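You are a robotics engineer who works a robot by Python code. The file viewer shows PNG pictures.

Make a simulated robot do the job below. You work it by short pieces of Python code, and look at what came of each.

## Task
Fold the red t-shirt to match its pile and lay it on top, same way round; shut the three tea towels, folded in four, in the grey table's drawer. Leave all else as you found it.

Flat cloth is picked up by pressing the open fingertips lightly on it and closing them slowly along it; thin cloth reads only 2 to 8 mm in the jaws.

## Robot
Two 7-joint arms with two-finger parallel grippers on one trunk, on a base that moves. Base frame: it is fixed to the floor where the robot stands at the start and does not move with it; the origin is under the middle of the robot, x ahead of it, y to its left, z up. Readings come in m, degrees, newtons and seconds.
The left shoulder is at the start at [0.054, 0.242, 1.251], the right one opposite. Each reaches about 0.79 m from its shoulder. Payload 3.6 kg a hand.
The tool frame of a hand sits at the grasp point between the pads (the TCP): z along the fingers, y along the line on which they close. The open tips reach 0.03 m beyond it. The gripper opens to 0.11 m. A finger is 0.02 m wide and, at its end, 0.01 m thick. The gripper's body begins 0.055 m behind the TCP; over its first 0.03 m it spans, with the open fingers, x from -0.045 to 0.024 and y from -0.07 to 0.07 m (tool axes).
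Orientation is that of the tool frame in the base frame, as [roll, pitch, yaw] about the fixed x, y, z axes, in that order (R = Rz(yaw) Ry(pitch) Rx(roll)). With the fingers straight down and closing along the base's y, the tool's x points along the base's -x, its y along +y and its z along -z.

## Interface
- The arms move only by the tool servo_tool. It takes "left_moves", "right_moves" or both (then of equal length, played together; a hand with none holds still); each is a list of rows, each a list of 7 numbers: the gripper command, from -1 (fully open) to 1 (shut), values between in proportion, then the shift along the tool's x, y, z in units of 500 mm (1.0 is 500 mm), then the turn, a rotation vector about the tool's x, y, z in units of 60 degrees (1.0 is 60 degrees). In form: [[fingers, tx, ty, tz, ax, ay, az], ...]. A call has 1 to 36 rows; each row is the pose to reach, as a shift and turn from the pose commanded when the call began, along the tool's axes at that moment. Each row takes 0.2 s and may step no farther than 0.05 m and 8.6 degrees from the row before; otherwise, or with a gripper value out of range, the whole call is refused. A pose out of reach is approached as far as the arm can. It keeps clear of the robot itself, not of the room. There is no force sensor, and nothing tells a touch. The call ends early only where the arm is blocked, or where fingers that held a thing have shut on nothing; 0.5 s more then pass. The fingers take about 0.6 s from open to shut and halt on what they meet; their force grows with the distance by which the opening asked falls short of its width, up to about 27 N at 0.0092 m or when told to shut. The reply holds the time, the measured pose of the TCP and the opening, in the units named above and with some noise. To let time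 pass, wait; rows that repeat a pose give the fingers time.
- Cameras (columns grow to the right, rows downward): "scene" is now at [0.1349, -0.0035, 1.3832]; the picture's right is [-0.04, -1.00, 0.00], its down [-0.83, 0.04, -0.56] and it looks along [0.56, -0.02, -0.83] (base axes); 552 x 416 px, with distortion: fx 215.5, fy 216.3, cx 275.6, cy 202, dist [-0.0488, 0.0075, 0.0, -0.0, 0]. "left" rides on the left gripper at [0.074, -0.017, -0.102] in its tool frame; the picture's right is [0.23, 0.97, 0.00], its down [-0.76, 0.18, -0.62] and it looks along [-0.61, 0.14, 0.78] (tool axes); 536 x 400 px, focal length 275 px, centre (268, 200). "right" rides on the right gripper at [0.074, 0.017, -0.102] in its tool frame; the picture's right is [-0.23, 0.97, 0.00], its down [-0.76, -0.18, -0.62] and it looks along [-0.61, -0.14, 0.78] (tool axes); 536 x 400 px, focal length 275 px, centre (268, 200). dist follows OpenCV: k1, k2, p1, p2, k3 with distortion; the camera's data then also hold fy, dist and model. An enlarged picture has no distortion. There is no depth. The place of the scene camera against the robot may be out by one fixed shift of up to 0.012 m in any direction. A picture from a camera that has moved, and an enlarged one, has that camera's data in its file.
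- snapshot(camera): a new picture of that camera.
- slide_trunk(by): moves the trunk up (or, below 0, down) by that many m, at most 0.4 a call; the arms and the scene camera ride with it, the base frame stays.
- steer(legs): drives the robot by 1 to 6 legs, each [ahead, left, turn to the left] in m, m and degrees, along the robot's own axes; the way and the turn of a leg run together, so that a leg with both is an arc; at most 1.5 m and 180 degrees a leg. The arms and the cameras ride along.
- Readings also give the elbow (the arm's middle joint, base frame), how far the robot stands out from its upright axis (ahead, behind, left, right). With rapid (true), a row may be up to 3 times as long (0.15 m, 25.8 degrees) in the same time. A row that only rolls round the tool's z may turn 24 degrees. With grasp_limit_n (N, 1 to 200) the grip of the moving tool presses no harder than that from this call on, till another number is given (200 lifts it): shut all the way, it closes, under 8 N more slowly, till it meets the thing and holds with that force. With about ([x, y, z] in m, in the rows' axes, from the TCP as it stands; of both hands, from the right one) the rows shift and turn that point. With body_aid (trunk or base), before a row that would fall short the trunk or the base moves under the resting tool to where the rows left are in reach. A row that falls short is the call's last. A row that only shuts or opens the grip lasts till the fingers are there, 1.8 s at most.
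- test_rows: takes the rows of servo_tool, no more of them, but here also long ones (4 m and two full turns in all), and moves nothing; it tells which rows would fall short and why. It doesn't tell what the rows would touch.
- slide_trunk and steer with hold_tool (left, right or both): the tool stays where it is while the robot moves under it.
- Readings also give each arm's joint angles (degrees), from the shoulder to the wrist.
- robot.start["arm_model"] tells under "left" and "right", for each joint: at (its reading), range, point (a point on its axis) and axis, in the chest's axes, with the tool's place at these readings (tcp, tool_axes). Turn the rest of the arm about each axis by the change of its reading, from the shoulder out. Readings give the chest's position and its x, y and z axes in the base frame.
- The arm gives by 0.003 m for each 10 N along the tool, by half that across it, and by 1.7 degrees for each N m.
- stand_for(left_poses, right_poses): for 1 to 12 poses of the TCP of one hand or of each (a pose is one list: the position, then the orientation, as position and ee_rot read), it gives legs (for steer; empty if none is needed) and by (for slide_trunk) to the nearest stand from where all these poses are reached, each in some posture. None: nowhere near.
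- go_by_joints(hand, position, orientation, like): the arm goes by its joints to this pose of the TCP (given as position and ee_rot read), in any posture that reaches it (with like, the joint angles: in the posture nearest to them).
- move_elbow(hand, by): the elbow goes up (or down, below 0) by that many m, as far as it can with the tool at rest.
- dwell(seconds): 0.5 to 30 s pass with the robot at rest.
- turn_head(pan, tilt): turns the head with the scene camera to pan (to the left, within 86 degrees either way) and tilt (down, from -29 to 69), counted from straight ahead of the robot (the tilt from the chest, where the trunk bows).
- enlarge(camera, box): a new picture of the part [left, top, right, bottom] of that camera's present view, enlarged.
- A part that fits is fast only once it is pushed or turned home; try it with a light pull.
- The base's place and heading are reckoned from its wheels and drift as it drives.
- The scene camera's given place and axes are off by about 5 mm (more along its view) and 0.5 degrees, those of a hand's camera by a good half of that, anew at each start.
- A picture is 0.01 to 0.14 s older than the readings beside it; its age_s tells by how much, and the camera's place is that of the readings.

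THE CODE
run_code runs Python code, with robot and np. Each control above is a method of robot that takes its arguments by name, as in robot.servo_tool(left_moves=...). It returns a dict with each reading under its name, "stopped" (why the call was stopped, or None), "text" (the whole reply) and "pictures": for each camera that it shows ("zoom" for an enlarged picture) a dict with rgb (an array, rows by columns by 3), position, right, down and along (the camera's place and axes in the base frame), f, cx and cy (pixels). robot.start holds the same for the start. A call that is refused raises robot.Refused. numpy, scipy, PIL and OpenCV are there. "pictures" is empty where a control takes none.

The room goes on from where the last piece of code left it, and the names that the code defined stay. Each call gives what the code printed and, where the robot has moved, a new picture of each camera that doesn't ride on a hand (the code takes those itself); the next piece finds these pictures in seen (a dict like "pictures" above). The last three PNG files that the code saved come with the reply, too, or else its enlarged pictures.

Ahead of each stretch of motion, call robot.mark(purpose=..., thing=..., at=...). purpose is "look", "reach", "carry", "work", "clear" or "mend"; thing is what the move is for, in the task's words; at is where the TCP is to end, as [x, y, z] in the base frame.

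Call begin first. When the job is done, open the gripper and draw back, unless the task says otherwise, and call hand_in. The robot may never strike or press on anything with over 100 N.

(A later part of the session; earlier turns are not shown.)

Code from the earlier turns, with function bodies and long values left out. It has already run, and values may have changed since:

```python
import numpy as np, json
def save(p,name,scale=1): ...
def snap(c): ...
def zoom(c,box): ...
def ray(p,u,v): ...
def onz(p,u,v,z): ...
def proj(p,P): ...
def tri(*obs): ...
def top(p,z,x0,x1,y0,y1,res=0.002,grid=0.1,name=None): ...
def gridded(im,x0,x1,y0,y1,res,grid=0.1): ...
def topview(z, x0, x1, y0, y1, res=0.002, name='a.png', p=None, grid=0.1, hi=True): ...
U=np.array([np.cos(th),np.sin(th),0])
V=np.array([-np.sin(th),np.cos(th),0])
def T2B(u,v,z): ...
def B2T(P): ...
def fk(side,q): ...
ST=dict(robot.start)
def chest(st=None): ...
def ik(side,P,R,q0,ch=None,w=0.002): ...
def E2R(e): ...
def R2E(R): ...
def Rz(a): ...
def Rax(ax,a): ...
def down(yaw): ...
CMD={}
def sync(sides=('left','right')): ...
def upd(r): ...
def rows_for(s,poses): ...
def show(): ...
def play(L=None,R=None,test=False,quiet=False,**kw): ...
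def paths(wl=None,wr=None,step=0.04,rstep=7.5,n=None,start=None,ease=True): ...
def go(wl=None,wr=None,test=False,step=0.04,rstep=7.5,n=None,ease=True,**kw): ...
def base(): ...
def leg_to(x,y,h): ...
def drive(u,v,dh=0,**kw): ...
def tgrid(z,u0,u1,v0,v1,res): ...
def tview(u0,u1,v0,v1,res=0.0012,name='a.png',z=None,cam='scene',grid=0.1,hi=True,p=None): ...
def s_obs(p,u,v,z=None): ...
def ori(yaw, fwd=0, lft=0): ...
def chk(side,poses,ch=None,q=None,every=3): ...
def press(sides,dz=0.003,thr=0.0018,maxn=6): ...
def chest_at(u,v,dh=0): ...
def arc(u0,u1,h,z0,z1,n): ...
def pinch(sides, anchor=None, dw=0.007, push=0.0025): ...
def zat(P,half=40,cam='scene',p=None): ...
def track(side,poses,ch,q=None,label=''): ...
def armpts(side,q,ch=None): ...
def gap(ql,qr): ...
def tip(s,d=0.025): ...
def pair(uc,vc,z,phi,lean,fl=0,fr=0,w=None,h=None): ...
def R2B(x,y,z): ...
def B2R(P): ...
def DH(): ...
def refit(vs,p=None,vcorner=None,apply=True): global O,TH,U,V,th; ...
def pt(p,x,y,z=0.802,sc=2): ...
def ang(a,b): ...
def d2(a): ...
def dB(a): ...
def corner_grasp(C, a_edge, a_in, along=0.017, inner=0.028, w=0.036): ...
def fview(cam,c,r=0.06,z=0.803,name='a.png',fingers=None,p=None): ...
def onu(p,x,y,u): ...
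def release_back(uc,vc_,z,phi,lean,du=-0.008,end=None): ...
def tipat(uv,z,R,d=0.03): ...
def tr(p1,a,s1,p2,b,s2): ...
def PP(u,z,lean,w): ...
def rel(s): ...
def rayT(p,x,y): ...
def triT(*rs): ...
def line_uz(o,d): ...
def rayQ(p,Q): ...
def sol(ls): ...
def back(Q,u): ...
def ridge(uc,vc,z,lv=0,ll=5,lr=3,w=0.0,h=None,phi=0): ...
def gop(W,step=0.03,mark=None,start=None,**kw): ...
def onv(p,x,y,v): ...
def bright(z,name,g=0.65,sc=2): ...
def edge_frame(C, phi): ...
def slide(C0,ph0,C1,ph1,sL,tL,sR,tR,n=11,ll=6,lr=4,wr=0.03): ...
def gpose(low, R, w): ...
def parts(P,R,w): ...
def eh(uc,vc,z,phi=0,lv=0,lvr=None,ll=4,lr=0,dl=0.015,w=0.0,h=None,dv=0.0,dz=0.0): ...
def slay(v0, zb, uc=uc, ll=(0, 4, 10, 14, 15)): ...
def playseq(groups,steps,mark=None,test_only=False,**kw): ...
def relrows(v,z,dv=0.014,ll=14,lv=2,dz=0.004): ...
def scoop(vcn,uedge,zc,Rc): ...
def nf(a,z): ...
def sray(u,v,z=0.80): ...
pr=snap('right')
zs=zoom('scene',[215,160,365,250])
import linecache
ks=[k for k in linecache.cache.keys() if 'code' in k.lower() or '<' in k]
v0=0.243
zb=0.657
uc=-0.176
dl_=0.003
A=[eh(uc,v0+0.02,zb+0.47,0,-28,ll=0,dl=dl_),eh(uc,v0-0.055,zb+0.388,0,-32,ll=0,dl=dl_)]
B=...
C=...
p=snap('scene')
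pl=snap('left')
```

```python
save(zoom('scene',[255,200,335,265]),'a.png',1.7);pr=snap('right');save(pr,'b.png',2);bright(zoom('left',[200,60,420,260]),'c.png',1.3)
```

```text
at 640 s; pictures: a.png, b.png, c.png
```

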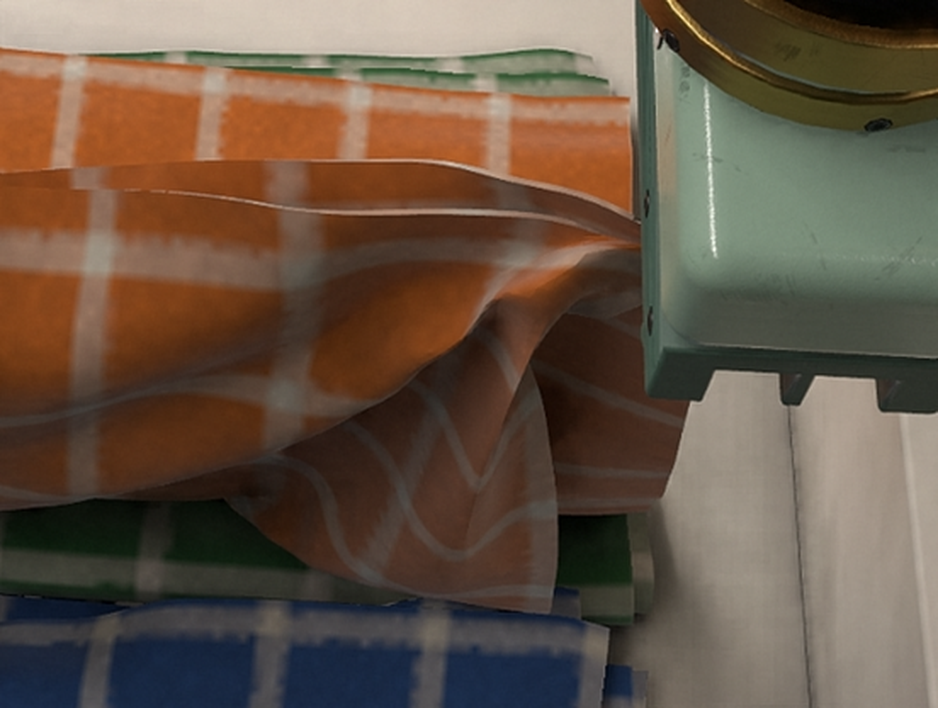

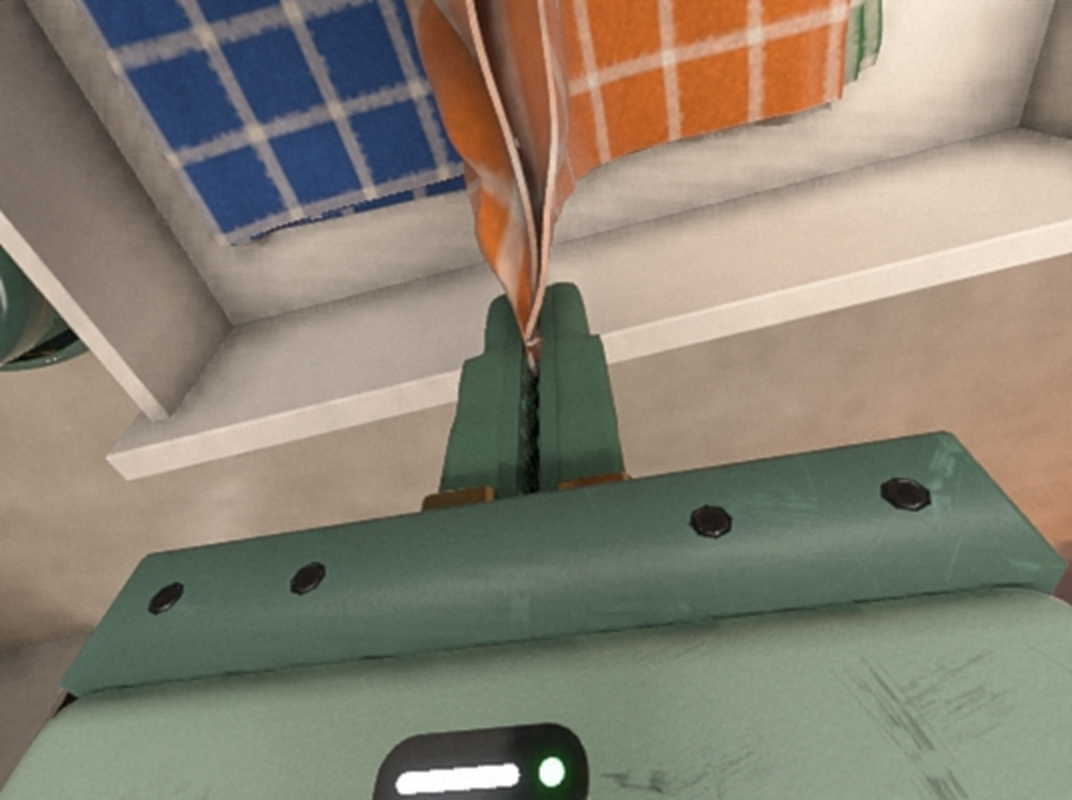

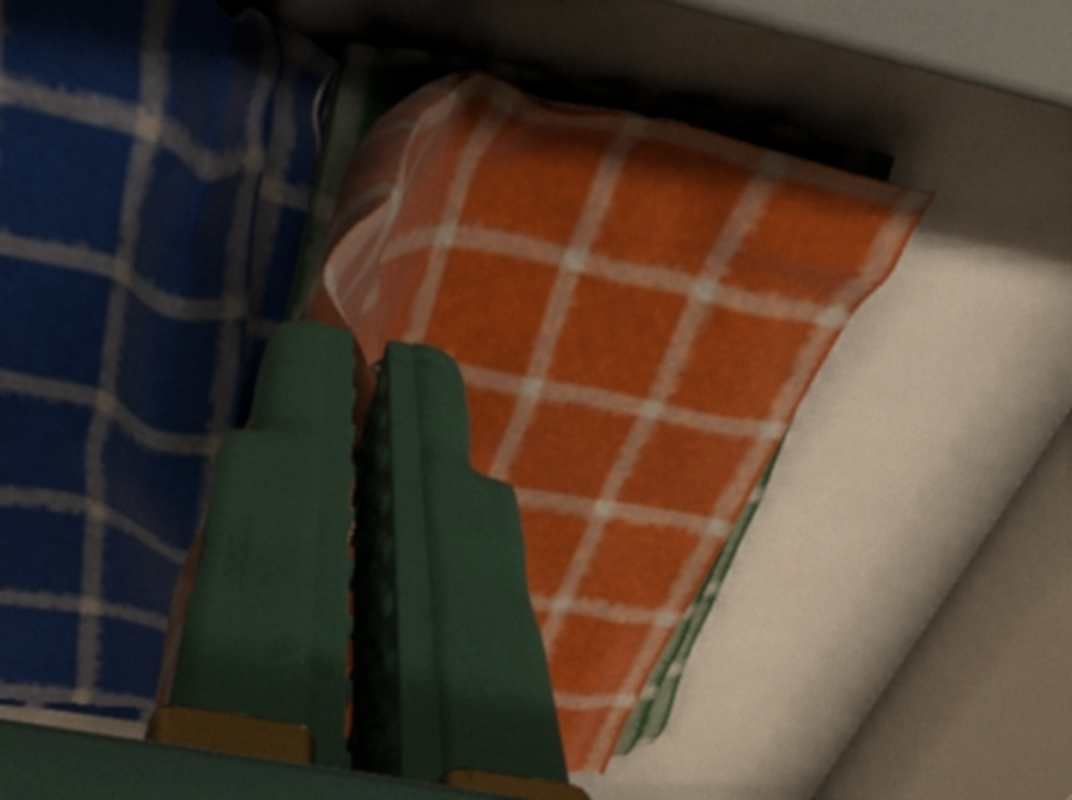

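```python
D=[eh(uc,v0+0.229,zb+0.193,0,-6,ll=4,dl=dl_)]
L,R=playseq([D],[0.009],('work','orange tea towel'))
p=snap('scene');tview(-0.40,0.05,0.1,0.7,0.0007,name='a.png',p=p,z=zb,grid=0.05);pl=snap('left');pr=snap('right')
save(zoom('scene',[255,200,335,265]),'b.png',1.7);save(pr,'c.png',2)
```

```text
every row is in reach
left B [0.5519 0.0575 0.8713] T [-0.0581  0.4744  0.8713] rot [173.8, -3.9, -14.2] w 0.003 err [-0.1  0.2 -0.5] q [106.9, 38.3, -109.7, 125.7, 104.5, -92.6, 22.7]
right B [0.3222 0.1167 0.8744] T [-0.2953  0.475   0.8744] rot [174.0, 0.1, -14.1] w 0.0027 err [ 0.3  0.4 -0.5] q [107.9, 27.5, -109.4, 124.2, -127.0, 88.7, -14.0]
at 641 s; pictures: scene, a.png, b.png, c.png
```

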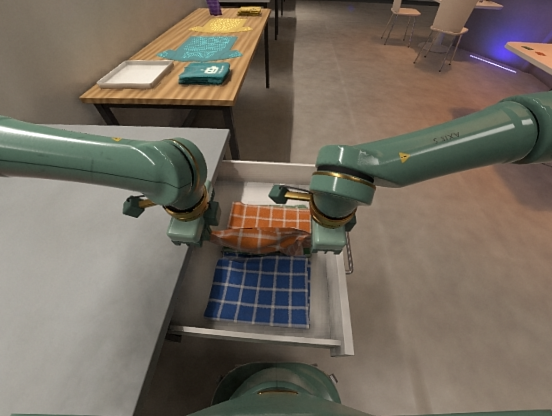

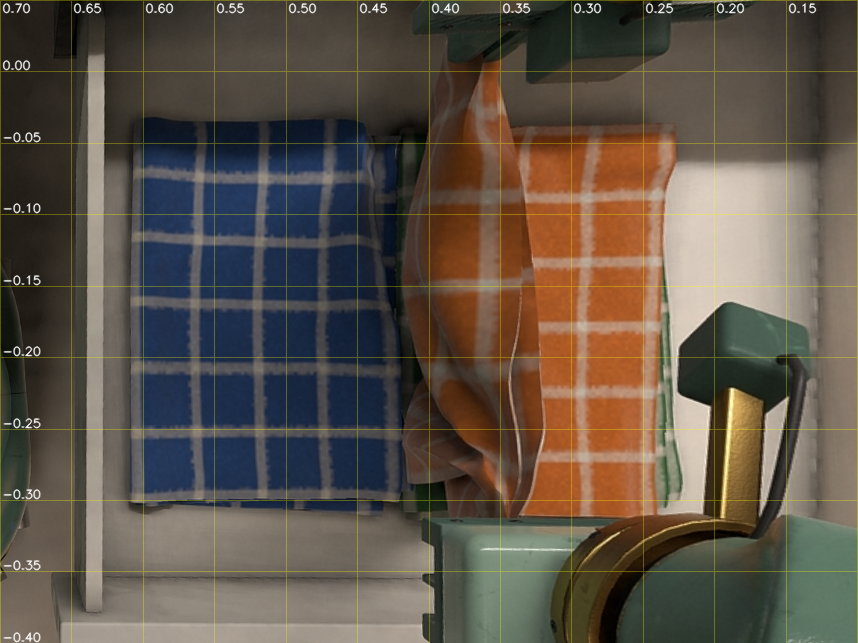

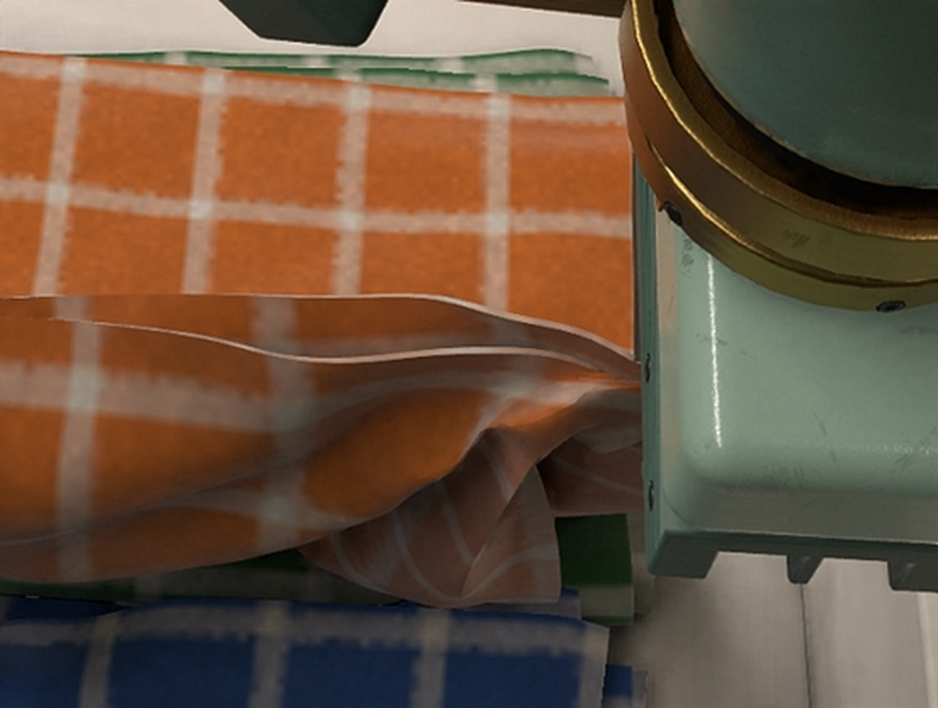

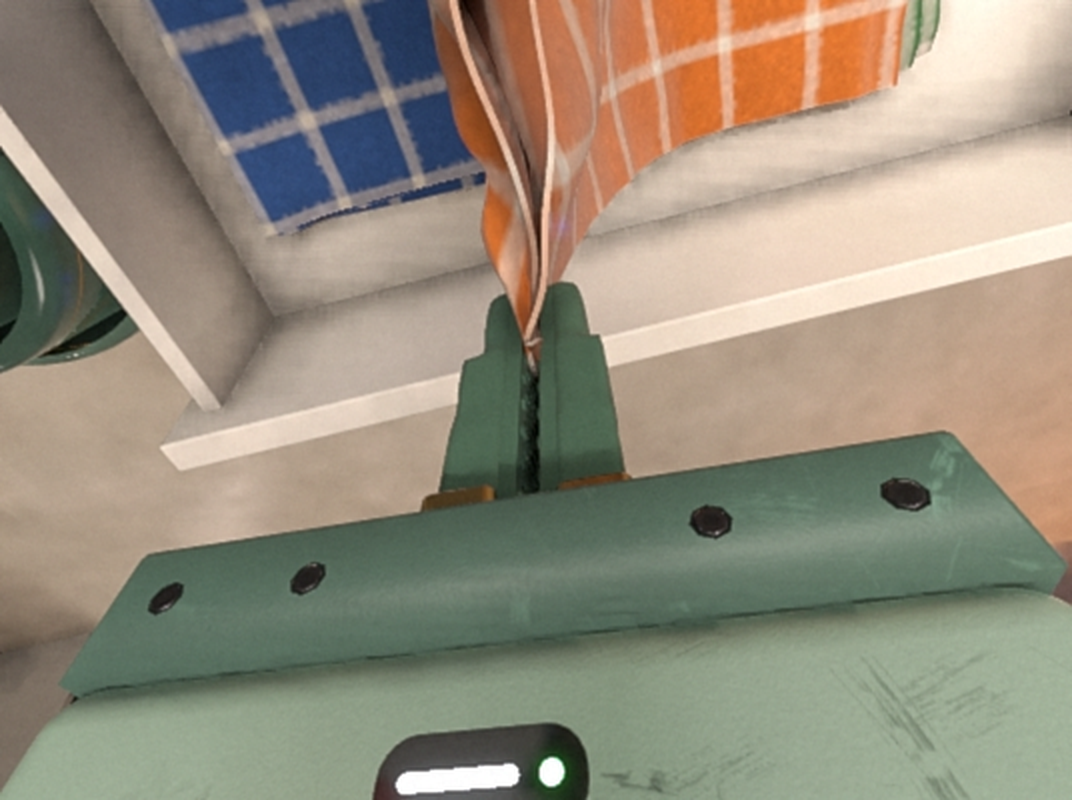

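```python
D=[eh(uc,v0+0.282,zb+0.19,0,-10,ll=4,dl=dl_)]
L,R=playseq([D],[0.013],('work','orange tea towel'))
p=snap('scene');tview(-0.40,0.05,0.1,0.7,0.0007,name='a.png',p=p,z=zb,grid=0.05);pl=snap('left');pr=snap('right')
save(zoom('scene',[250,195,350,275]),'b.png',1.7);save(pr,'c.png',2)
```

```text
every row is in reach
left B [0.5655 0.1102 0.8687] T [-0.058   0.5289  0.8687] rot [170.0, -3.9, -14.2] w 0.003 err [0.  0.  0.1] q [107.3, 39.4, -113.2, 139.2, 96.7, -94.8, 37.1]
right B [0.3357 0.1703 0.8715] T [-0.2955  0.5303  0.8715] rot [170.0, -0.1, -14.1] w 0.0027 err [ 0.2  0.9 -0.1] q [107.5, 24.4, -111.1, 136.1, -137.1, 93.0, 0.6]
at 643 s; pictures: scene, a.png, b.png, c.png
```

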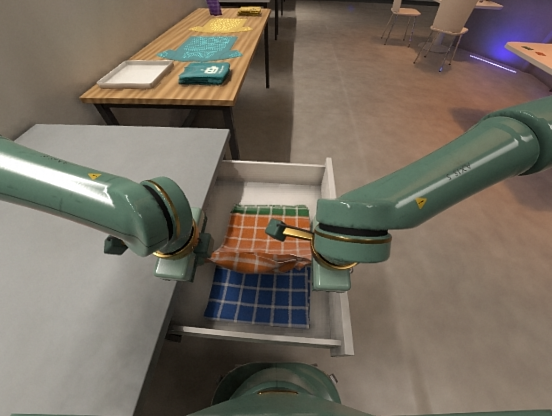

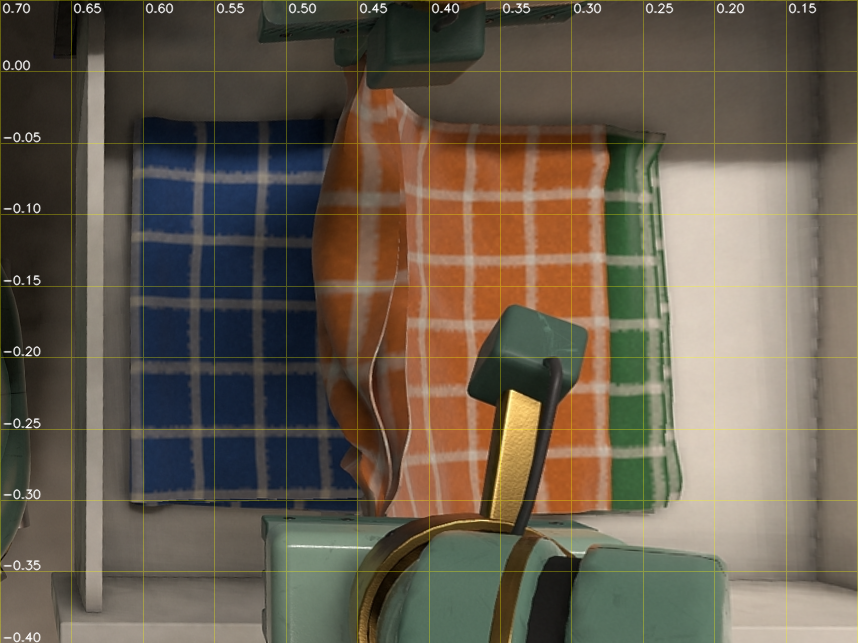

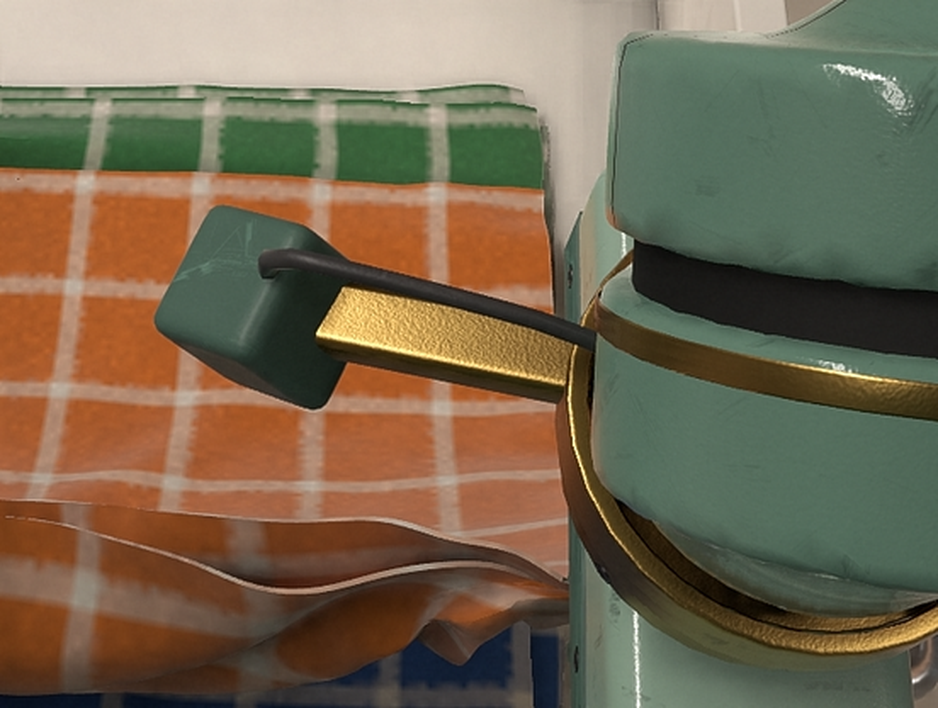

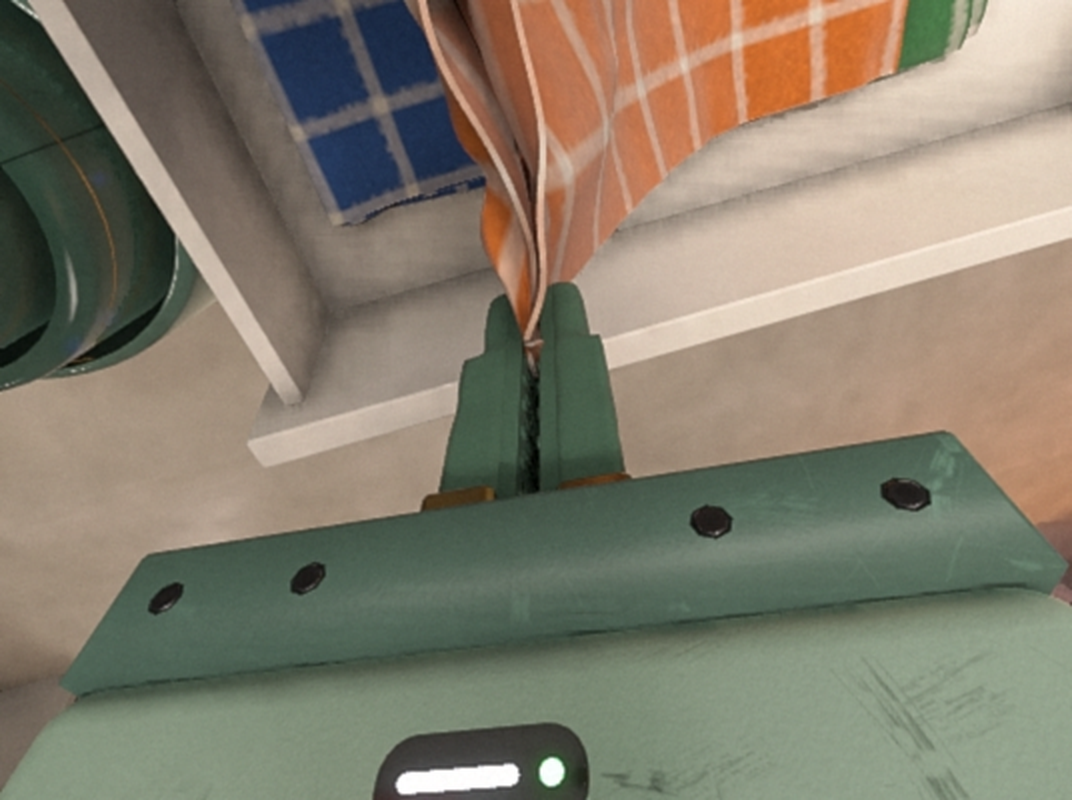

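```python
hem=0.277
C=[eh(uc,hem+0.185,zb+0.172,0,-3,ll=5,dl=dl_),eh(uc,hem+0.11,zb+0.11,0,4,ll=10,dl=0.0),eh(uc,hem+0.038,zb+0.038,0,8,ll=15,dl=0.0,dv=0.0)]
L,R=playseq([C],[0.022],('work','orange tea towel'))
p=snap('scene');tview(-0.40,0.05,0.1,0.7,0.0007,name='a.png',p=p,z=zb+0.006,grid=0.05);pl2=snap('left');pr2=snap('right');save(pl2,'l.png',2);save(pr2,'r.png',2)
```

```text
every row is in reach
left B [ 0.5072 -0.0992  0.7185] T [-0.0627  0.3115  0.7185] rot [-172.2, -14.8, -14.5] w 0.003 err [ 0.2 -0.  -0.4] q [84.1, 4.4, -107.4, 44.2, 112.9, -95.9, -19.7]
right B [ 0.2818 -0.0415  0.7191] T [-0.2954  0.3118  0.7191] rot [-172.1, -0.1, -14.2] w 0.0027 err [ 0.2  0.2 -0.7] q [86.9, 10.0, -110.5, 54.7, -105.3, 80.4, -64.5]
at 647 s; pictures: scene, a.png, l.png, r.png
```

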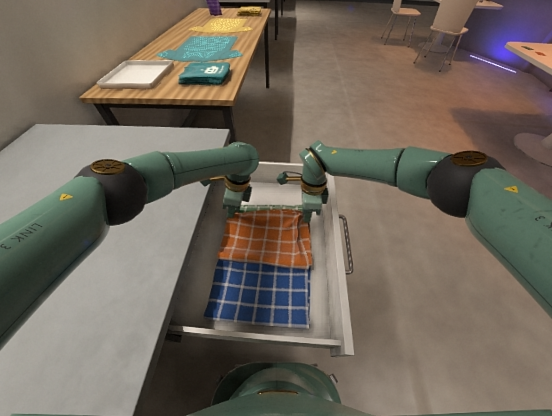

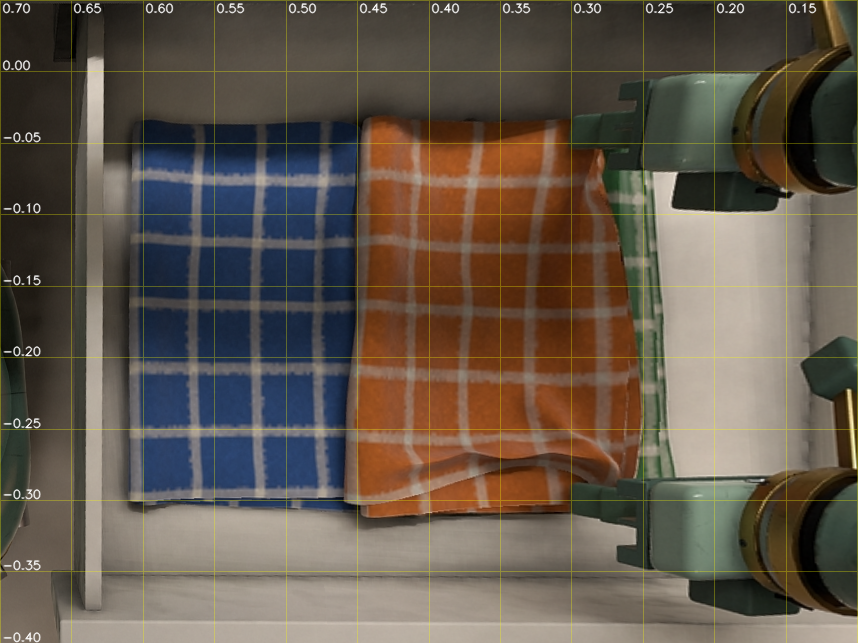

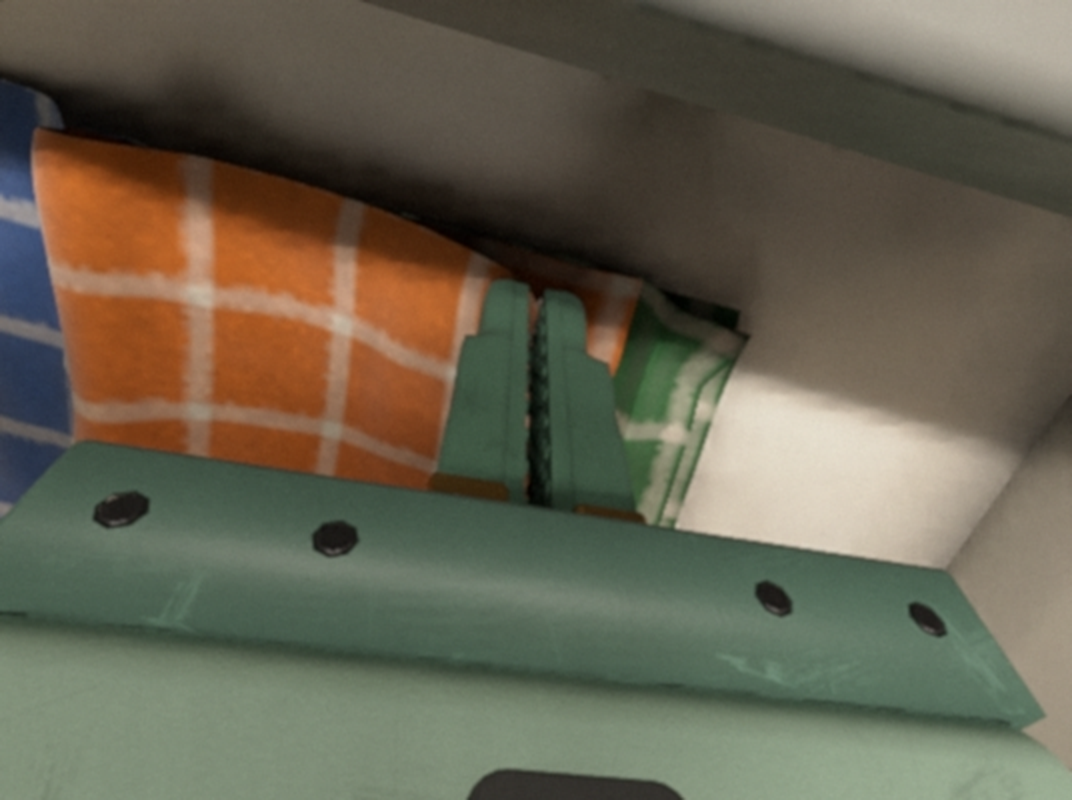

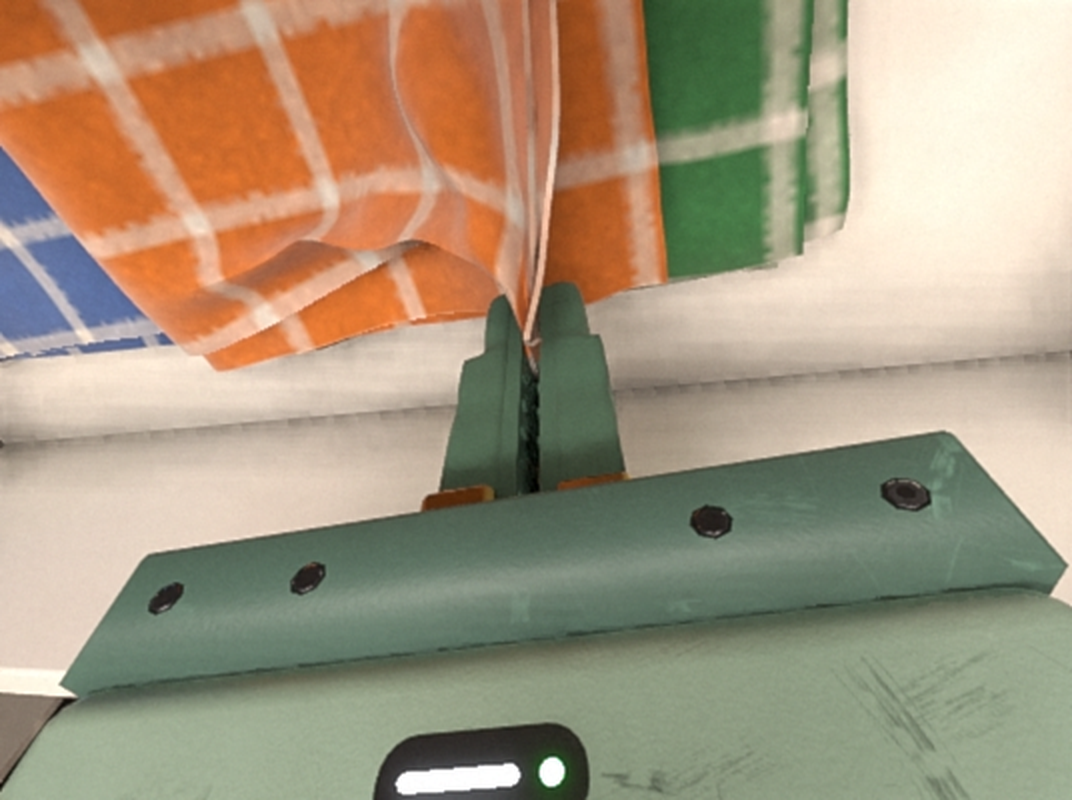

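```python
for z_ in(0.655,0.66,0.668):
    hl=B2T(onz(pl2,642/2,281/2,z_));hrr=B2T(onz(pr2,668/2,283/2,z_));print(z_,hl.round(4),hrr.round(4),'fold',B2T(onz(pl2,36/2,128/2,z_+0.012)).round(3),B2T(onz(pr2,218/2,370/2,z_+0.005)).round(3))
print('triL',triT(rayT(pl2,642/2,281/2),rayT(pr2,640/2,0)) if False else '')
print('triR',triT(rayT(pr2,668/2,283/2),rayT(pr,896/2,74/2)))
print([B2T(tip(s,0.03)).round(4) for s in('left','right')])
```

```text
0.655 [-0.0439  0.2859  0.655 ] [-0.3107  0.2792  0.655 ] fold [-0.046  0.474  0.667] [-0.319  0.458  0.66 ]
0.66 [-0.0432  0.2867  0.66  ] [-0.308   0.2792  0.66  ] fold [-0.045  0.47   0.672] [-0.316  0.452  0.665]
0.668 [-0.042  0.288  0.668] [-0.3037  0.2792  0.668 ] fold [-0.044  0.462  0.68 ] [-0.311  0.443  0.673]
triL 
triR (array([-0.3164,  0.2786,  0.6482]), [0.0019, 0.0019])
[array([-0.0552,  0.3157,  0.6902]), array([-0.2955,  0.3157,  0.69  ])]
at 647 s; pictures: none, as the robot has not moved
```

```python
vt=0.305
L0,R0=relrows(vt,0.677,dv=0.008,ll=16,lv=6,dz=0.006)
st={'left':list(L0[-1]),'right':list(R0[-1])}
L1,R1=paths([(T2B(-0.075,0.335,0.85),ori(0,8),0.034),(T2B(0.05,0.52,0.98),ori(0,4),0.034)],[(T2B(-0.30,0.31,0.84),ori(0,4),0.03),(T2B(-0.43,0.39,0.87),ori(0,25),0.0)],start=st)
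L,R=L0+L1,R0+R1
r=play(L,R,test=True);print(len(L))
print([B2T(x[0]+0.03*x[1][:,2]).round(3).tolist() for x in R1])
```

```text
every row is in reach
18
[[-0.296, 0.294, 0.726], [-0.296, 0.298, 0.757], [-0.297, 0.303, 0.792], [-0.298, 0.311, 0.811], [-0.302, 0.319, 0.818], [-0.31, 0.328, 0.825], [-0.324, 0.338, 0.831], [-0.342, 0.349, 0.835], [-0.363, 0.361, 0.839], [-0.387, 0.374, 0.841], [-0.407, 0.385, 0.843], [-0.417, 0.39, 0.843]]
at 647 s; pictures: scene
```

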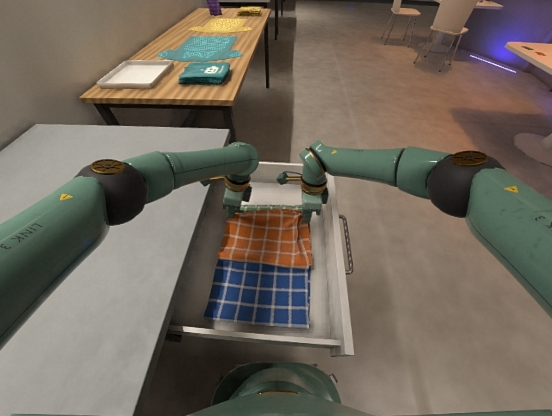

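```python
R=[(x[0],x[1],(x[2] if i<len(R0) else 0.034)) for i,x in enumerate(R)]
robot.mark(purpose='clear',thing='orange tea towel',at=[float(x) for x in R[-1][0]])
play(L,R)
p=snap('scene');save(p,'s.png',2);tview(-0.40,0.05,0.1,0.7,0.0006,name='a.png',p=p,z=0.66,grid=0.05);pr=snap('right');save(pr,'r.png',2)
```

```text
left B [0.6678 0.0756 0.9799] T [0.0497 0.5206 0.9799] rot [179.9, -4.1, -14.4] w 0.0334 err [-0.1  0.7 -0.1] q [126.8, 62.7, -108.8, 134.5, 133.1, -107.4, 9.6]
right B [0.1714 0.0681 0.8697] T [-0.4295  0.3907  0.8697] rot [179.9, -24.8, -14.4] w 0.0336 err [ 0.7  0.5 -0.3] q [96.7, 61.6, -99.7, 110.8, -99.4, 68.3, -60.8]
at 651 s; pictures: scene, s.png, a.png, r.png
```

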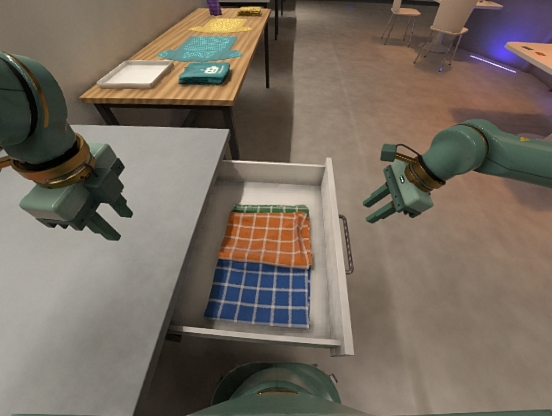

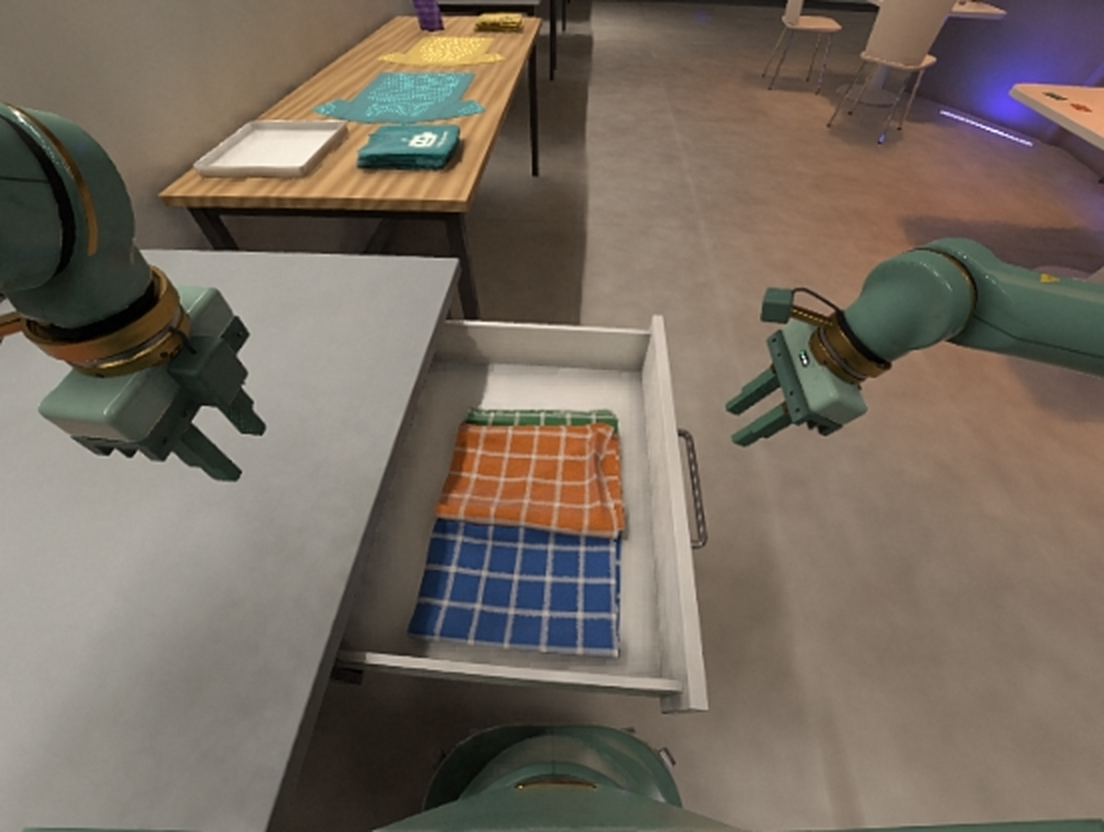

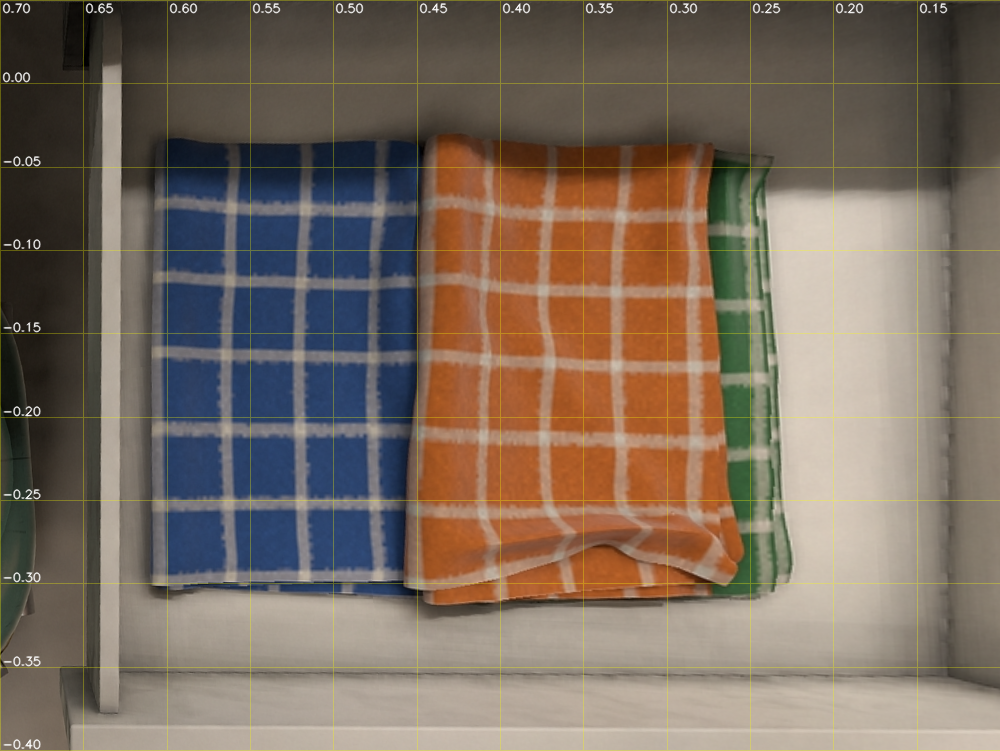

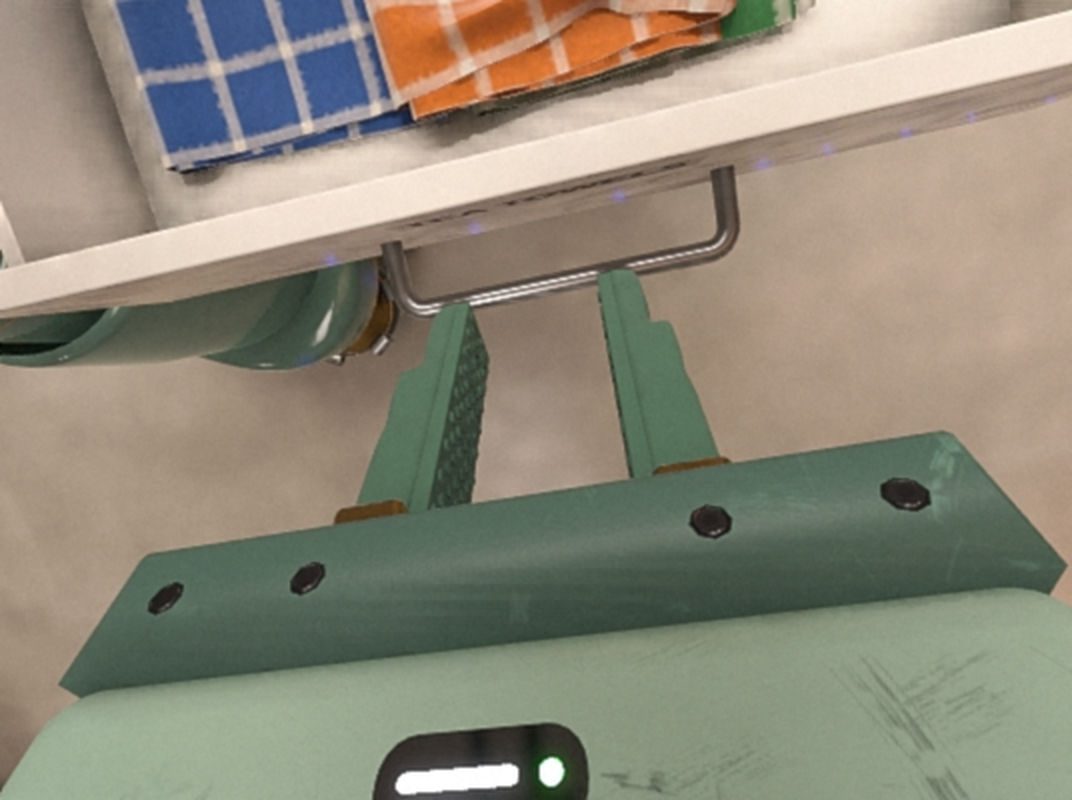

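```python
zs=zat(T2B(-0.28,0.34,0.67),28);save(zs,'a.png',1.6)
zr=zoom('right',[170,0,410,180]);save(zr,'b.png',1.8)
print(B2T(pr['position']))
for px in[(20,313),(500,210),(1050,65)]:
    print('front outer top edge',[B2T(onz(pr,px[0]/2,px[1]/2,z_)).round(4).tolist() for z_ in(0.766,)])
for px in[(20,265),(500,150),(1050,15)]:
    print('front inner top edge',[B2T(onz(pr,px[0]/2,px[1]/2,z_)).round(4).tolist() for z_ in(0.766,)])
print('bar',B2T(onz(pr,540/2,288/2,0.687)).round(4))
for px in[(708,709),(663,316)]: print('scene outer',B2T(onz(p,px[0]/2,px[1]/2,0.766)).round(4))
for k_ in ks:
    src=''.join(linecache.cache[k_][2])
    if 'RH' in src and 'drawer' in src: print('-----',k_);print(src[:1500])
```

```text
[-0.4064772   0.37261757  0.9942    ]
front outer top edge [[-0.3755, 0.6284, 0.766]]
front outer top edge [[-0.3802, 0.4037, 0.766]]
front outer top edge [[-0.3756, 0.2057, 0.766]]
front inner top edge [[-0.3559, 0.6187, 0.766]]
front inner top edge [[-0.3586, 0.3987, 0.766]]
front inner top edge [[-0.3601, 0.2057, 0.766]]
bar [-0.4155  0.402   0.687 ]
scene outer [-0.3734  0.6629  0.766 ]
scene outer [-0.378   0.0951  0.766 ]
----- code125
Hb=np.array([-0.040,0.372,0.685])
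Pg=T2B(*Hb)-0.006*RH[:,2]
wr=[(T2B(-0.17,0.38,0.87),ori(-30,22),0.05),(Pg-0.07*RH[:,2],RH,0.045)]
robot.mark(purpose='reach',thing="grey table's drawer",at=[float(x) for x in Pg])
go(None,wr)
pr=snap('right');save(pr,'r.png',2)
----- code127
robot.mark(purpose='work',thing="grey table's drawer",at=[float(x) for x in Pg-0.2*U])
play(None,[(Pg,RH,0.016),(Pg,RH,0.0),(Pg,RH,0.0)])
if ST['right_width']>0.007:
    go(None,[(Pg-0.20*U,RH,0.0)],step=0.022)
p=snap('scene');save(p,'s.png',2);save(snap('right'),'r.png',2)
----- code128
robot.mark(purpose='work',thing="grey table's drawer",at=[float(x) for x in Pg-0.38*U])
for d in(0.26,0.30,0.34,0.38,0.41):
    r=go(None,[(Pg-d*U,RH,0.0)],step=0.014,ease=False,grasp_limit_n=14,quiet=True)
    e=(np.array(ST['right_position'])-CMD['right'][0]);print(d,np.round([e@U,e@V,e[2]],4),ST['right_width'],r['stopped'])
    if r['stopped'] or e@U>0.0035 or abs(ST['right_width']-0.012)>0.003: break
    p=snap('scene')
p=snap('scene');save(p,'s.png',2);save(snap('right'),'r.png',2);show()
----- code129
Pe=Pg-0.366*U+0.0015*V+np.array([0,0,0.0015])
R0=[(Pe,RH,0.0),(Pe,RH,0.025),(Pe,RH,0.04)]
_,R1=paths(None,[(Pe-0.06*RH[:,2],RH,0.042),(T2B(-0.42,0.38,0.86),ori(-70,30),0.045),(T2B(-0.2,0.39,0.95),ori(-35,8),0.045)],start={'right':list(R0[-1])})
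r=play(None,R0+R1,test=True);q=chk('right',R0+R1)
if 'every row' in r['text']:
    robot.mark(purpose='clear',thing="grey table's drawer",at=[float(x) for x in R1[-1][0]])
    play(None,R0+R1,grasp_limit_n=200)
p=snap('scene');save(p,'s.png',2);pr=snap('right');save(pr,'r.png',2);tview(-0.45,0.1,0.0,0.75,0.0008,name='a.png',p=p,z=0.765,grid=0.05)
at 651 s; pictures: a.png, b.png
```

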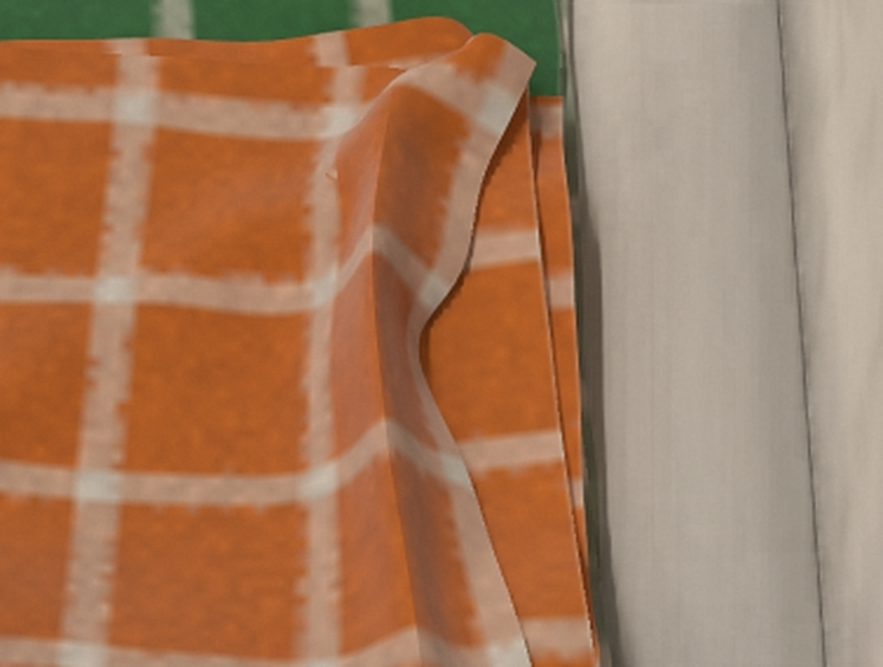

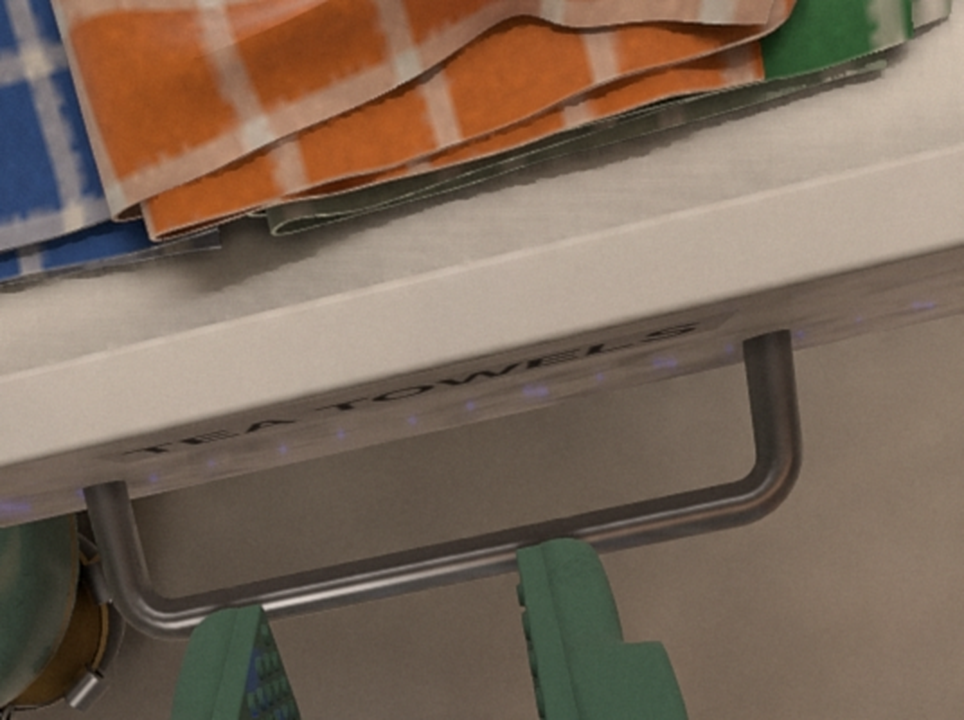

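```python
Rp=ori(0,55)
def pu(u,z=0.738,v=0.38,w=0.0,R_=Rp): return (T2B(u,v,z)-0.03*R_[:,2]-0.01*R_[:,0],R_,w)
_,Ra=paths(None,[pu(-0.425,0.775,0.385,0.004,ori(0,47)),pu(-0.392)],step=0.025)
us=np.r_[-0.384,-0.376,-0.365,np.arange(-0.348,-0.05,0.0225),-0.036,-0.023,-0.014,-0.009,-0.0065]
Rb=[pu(u) for u in us]
r=play(None,Ra+Rb,test=True);print(len(Ra),len(Rb),np.diff(us).round(3));chk('right',Ra+Rb)
print([B2T(x[0]+0.03*x[1][:,2]+0.01*x[1][:,0]).round(3).tolist() for x in Ra])
```

```text
every row is in reach
8 22 [0.008 0.011 0.017 0.023 0.023 0.023 0.023 0.023 0.023 0.023 0.023 0.023
 0.023 0.023 0.023 0.023 0.019 0.013 0.009 0.005 0.002]
right 0 [-0.44  0.39  0.86] [ 95.  63. -99. 109. -97.  66. -64.] 0.0 0.0
right 3 [-0.45  0.39  0.8 ] [ 78.  64. -93.  97. -73.  54. -91.] 0.0 0.0
right 6 [-0.43  0.38  0.75] [  64.   57.  -86.   85.  -57.   53. -111.] 0.0 0.0
right 9 [-0.41  0.38  0.75] [  64.   54.  -86.   85.  -56.   51. -110.] 0.0 0.0
right 12 [-0.36  0.38  0.75] [  65.   49.  -88.   87.  -59.   44. -101.] 0.0 0.0
right 15 [-0.29  0.38  0.75] [ 68.  41. -92.  87. -62.  36. -89.] 0.0 0.0
right 18 [-0.22  0.38  0.75] [ 71.  32. -96.  84. -65.  30. -79.] 0.0 0.0
right 21 [-0.15  0.38  0.75] [ 73.  21. -99.  78. -67.  26. -71.] 0.0 0.0
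right 24 [-0.09  0.38  0.75] [  74.   10. -100.   69.  -68.   25.  -66.] 0.0 0.0
right 27 [-0.04  0.38  0.75] [  73.    2. -100.   61.  -67.   26.  -67.] 0.0 0.0
right 29 [-0.04  0.38  0.75] [ 73.   1. -99.  59. -67.  26. -67.] 0.0 0.0
[[-0.413, 0.389, 0.84], [-0.42, 0.387, 0.824], [-0.425, 0.386, 0.805], [-0.426, 0.385, 0.788], [-0.424, 0.385, 0.771], [-0.413, 0.383, 0.754], [-0.399, 0.381, 0.743], [-0.392, 0.38, 0.738]]
at 651 s; pictures: scene
```

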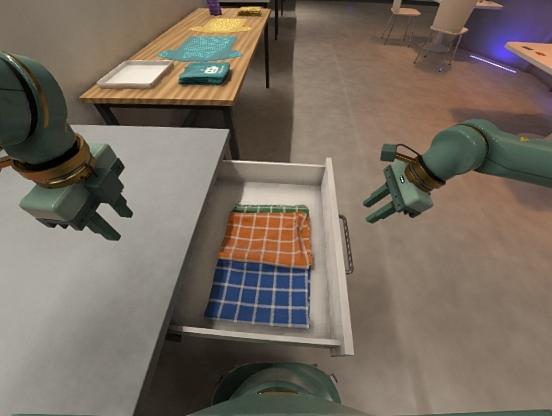

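```python
robot.mark(purpose='work',thing="grey table's drawer",at=[float(x) for x in Rb[-1][0]])
r=play(None,Ra+Rb)
e=np.array(ST['right_position'])-CMD['right'][0];print(np.round([e@U,e@V,e[2]],4))
Rm=E2R(ST['right_ee_rot']);print('tip',B2T(np.array(ST['right_position'])+0.03*Rm[:,2]+0.01*Rm[:,0]).round(4))
p=snap('scene');save(p,'s.png',2);pr=snap('right');save(pr,'r.png',2);save(zat(T2B(0.0,0.64,0.74),35),'a.png',1.6)
```

```text
left B [0.6676 0.0753 0.9798] T [0.0496 0.5203 0.9798] rot [-180.0, -4.2, -14.4] w 0.0334 err [-0.3  0.4 -0.2] q [126.7, 62.5, -108.9, 134.3, 133.2, -107.4, 9.6]
right B [ 0.5486 -0.0392  0.7467] T [-0.0374  0.3799  0.7467] rot [179.4, -54.8, -14.1] w 0.0 err [-0.6  0.1 -0.3] q [74.1, 0.8, -101.5, 59.7, -65.3, 24.4, -66.7]
[-0.0006 -0.0001 -0.0003]
tip [-0.0072  0.3797  0.7376]
at 657 s; pictures: scene, s.png, r.png, a.png
```

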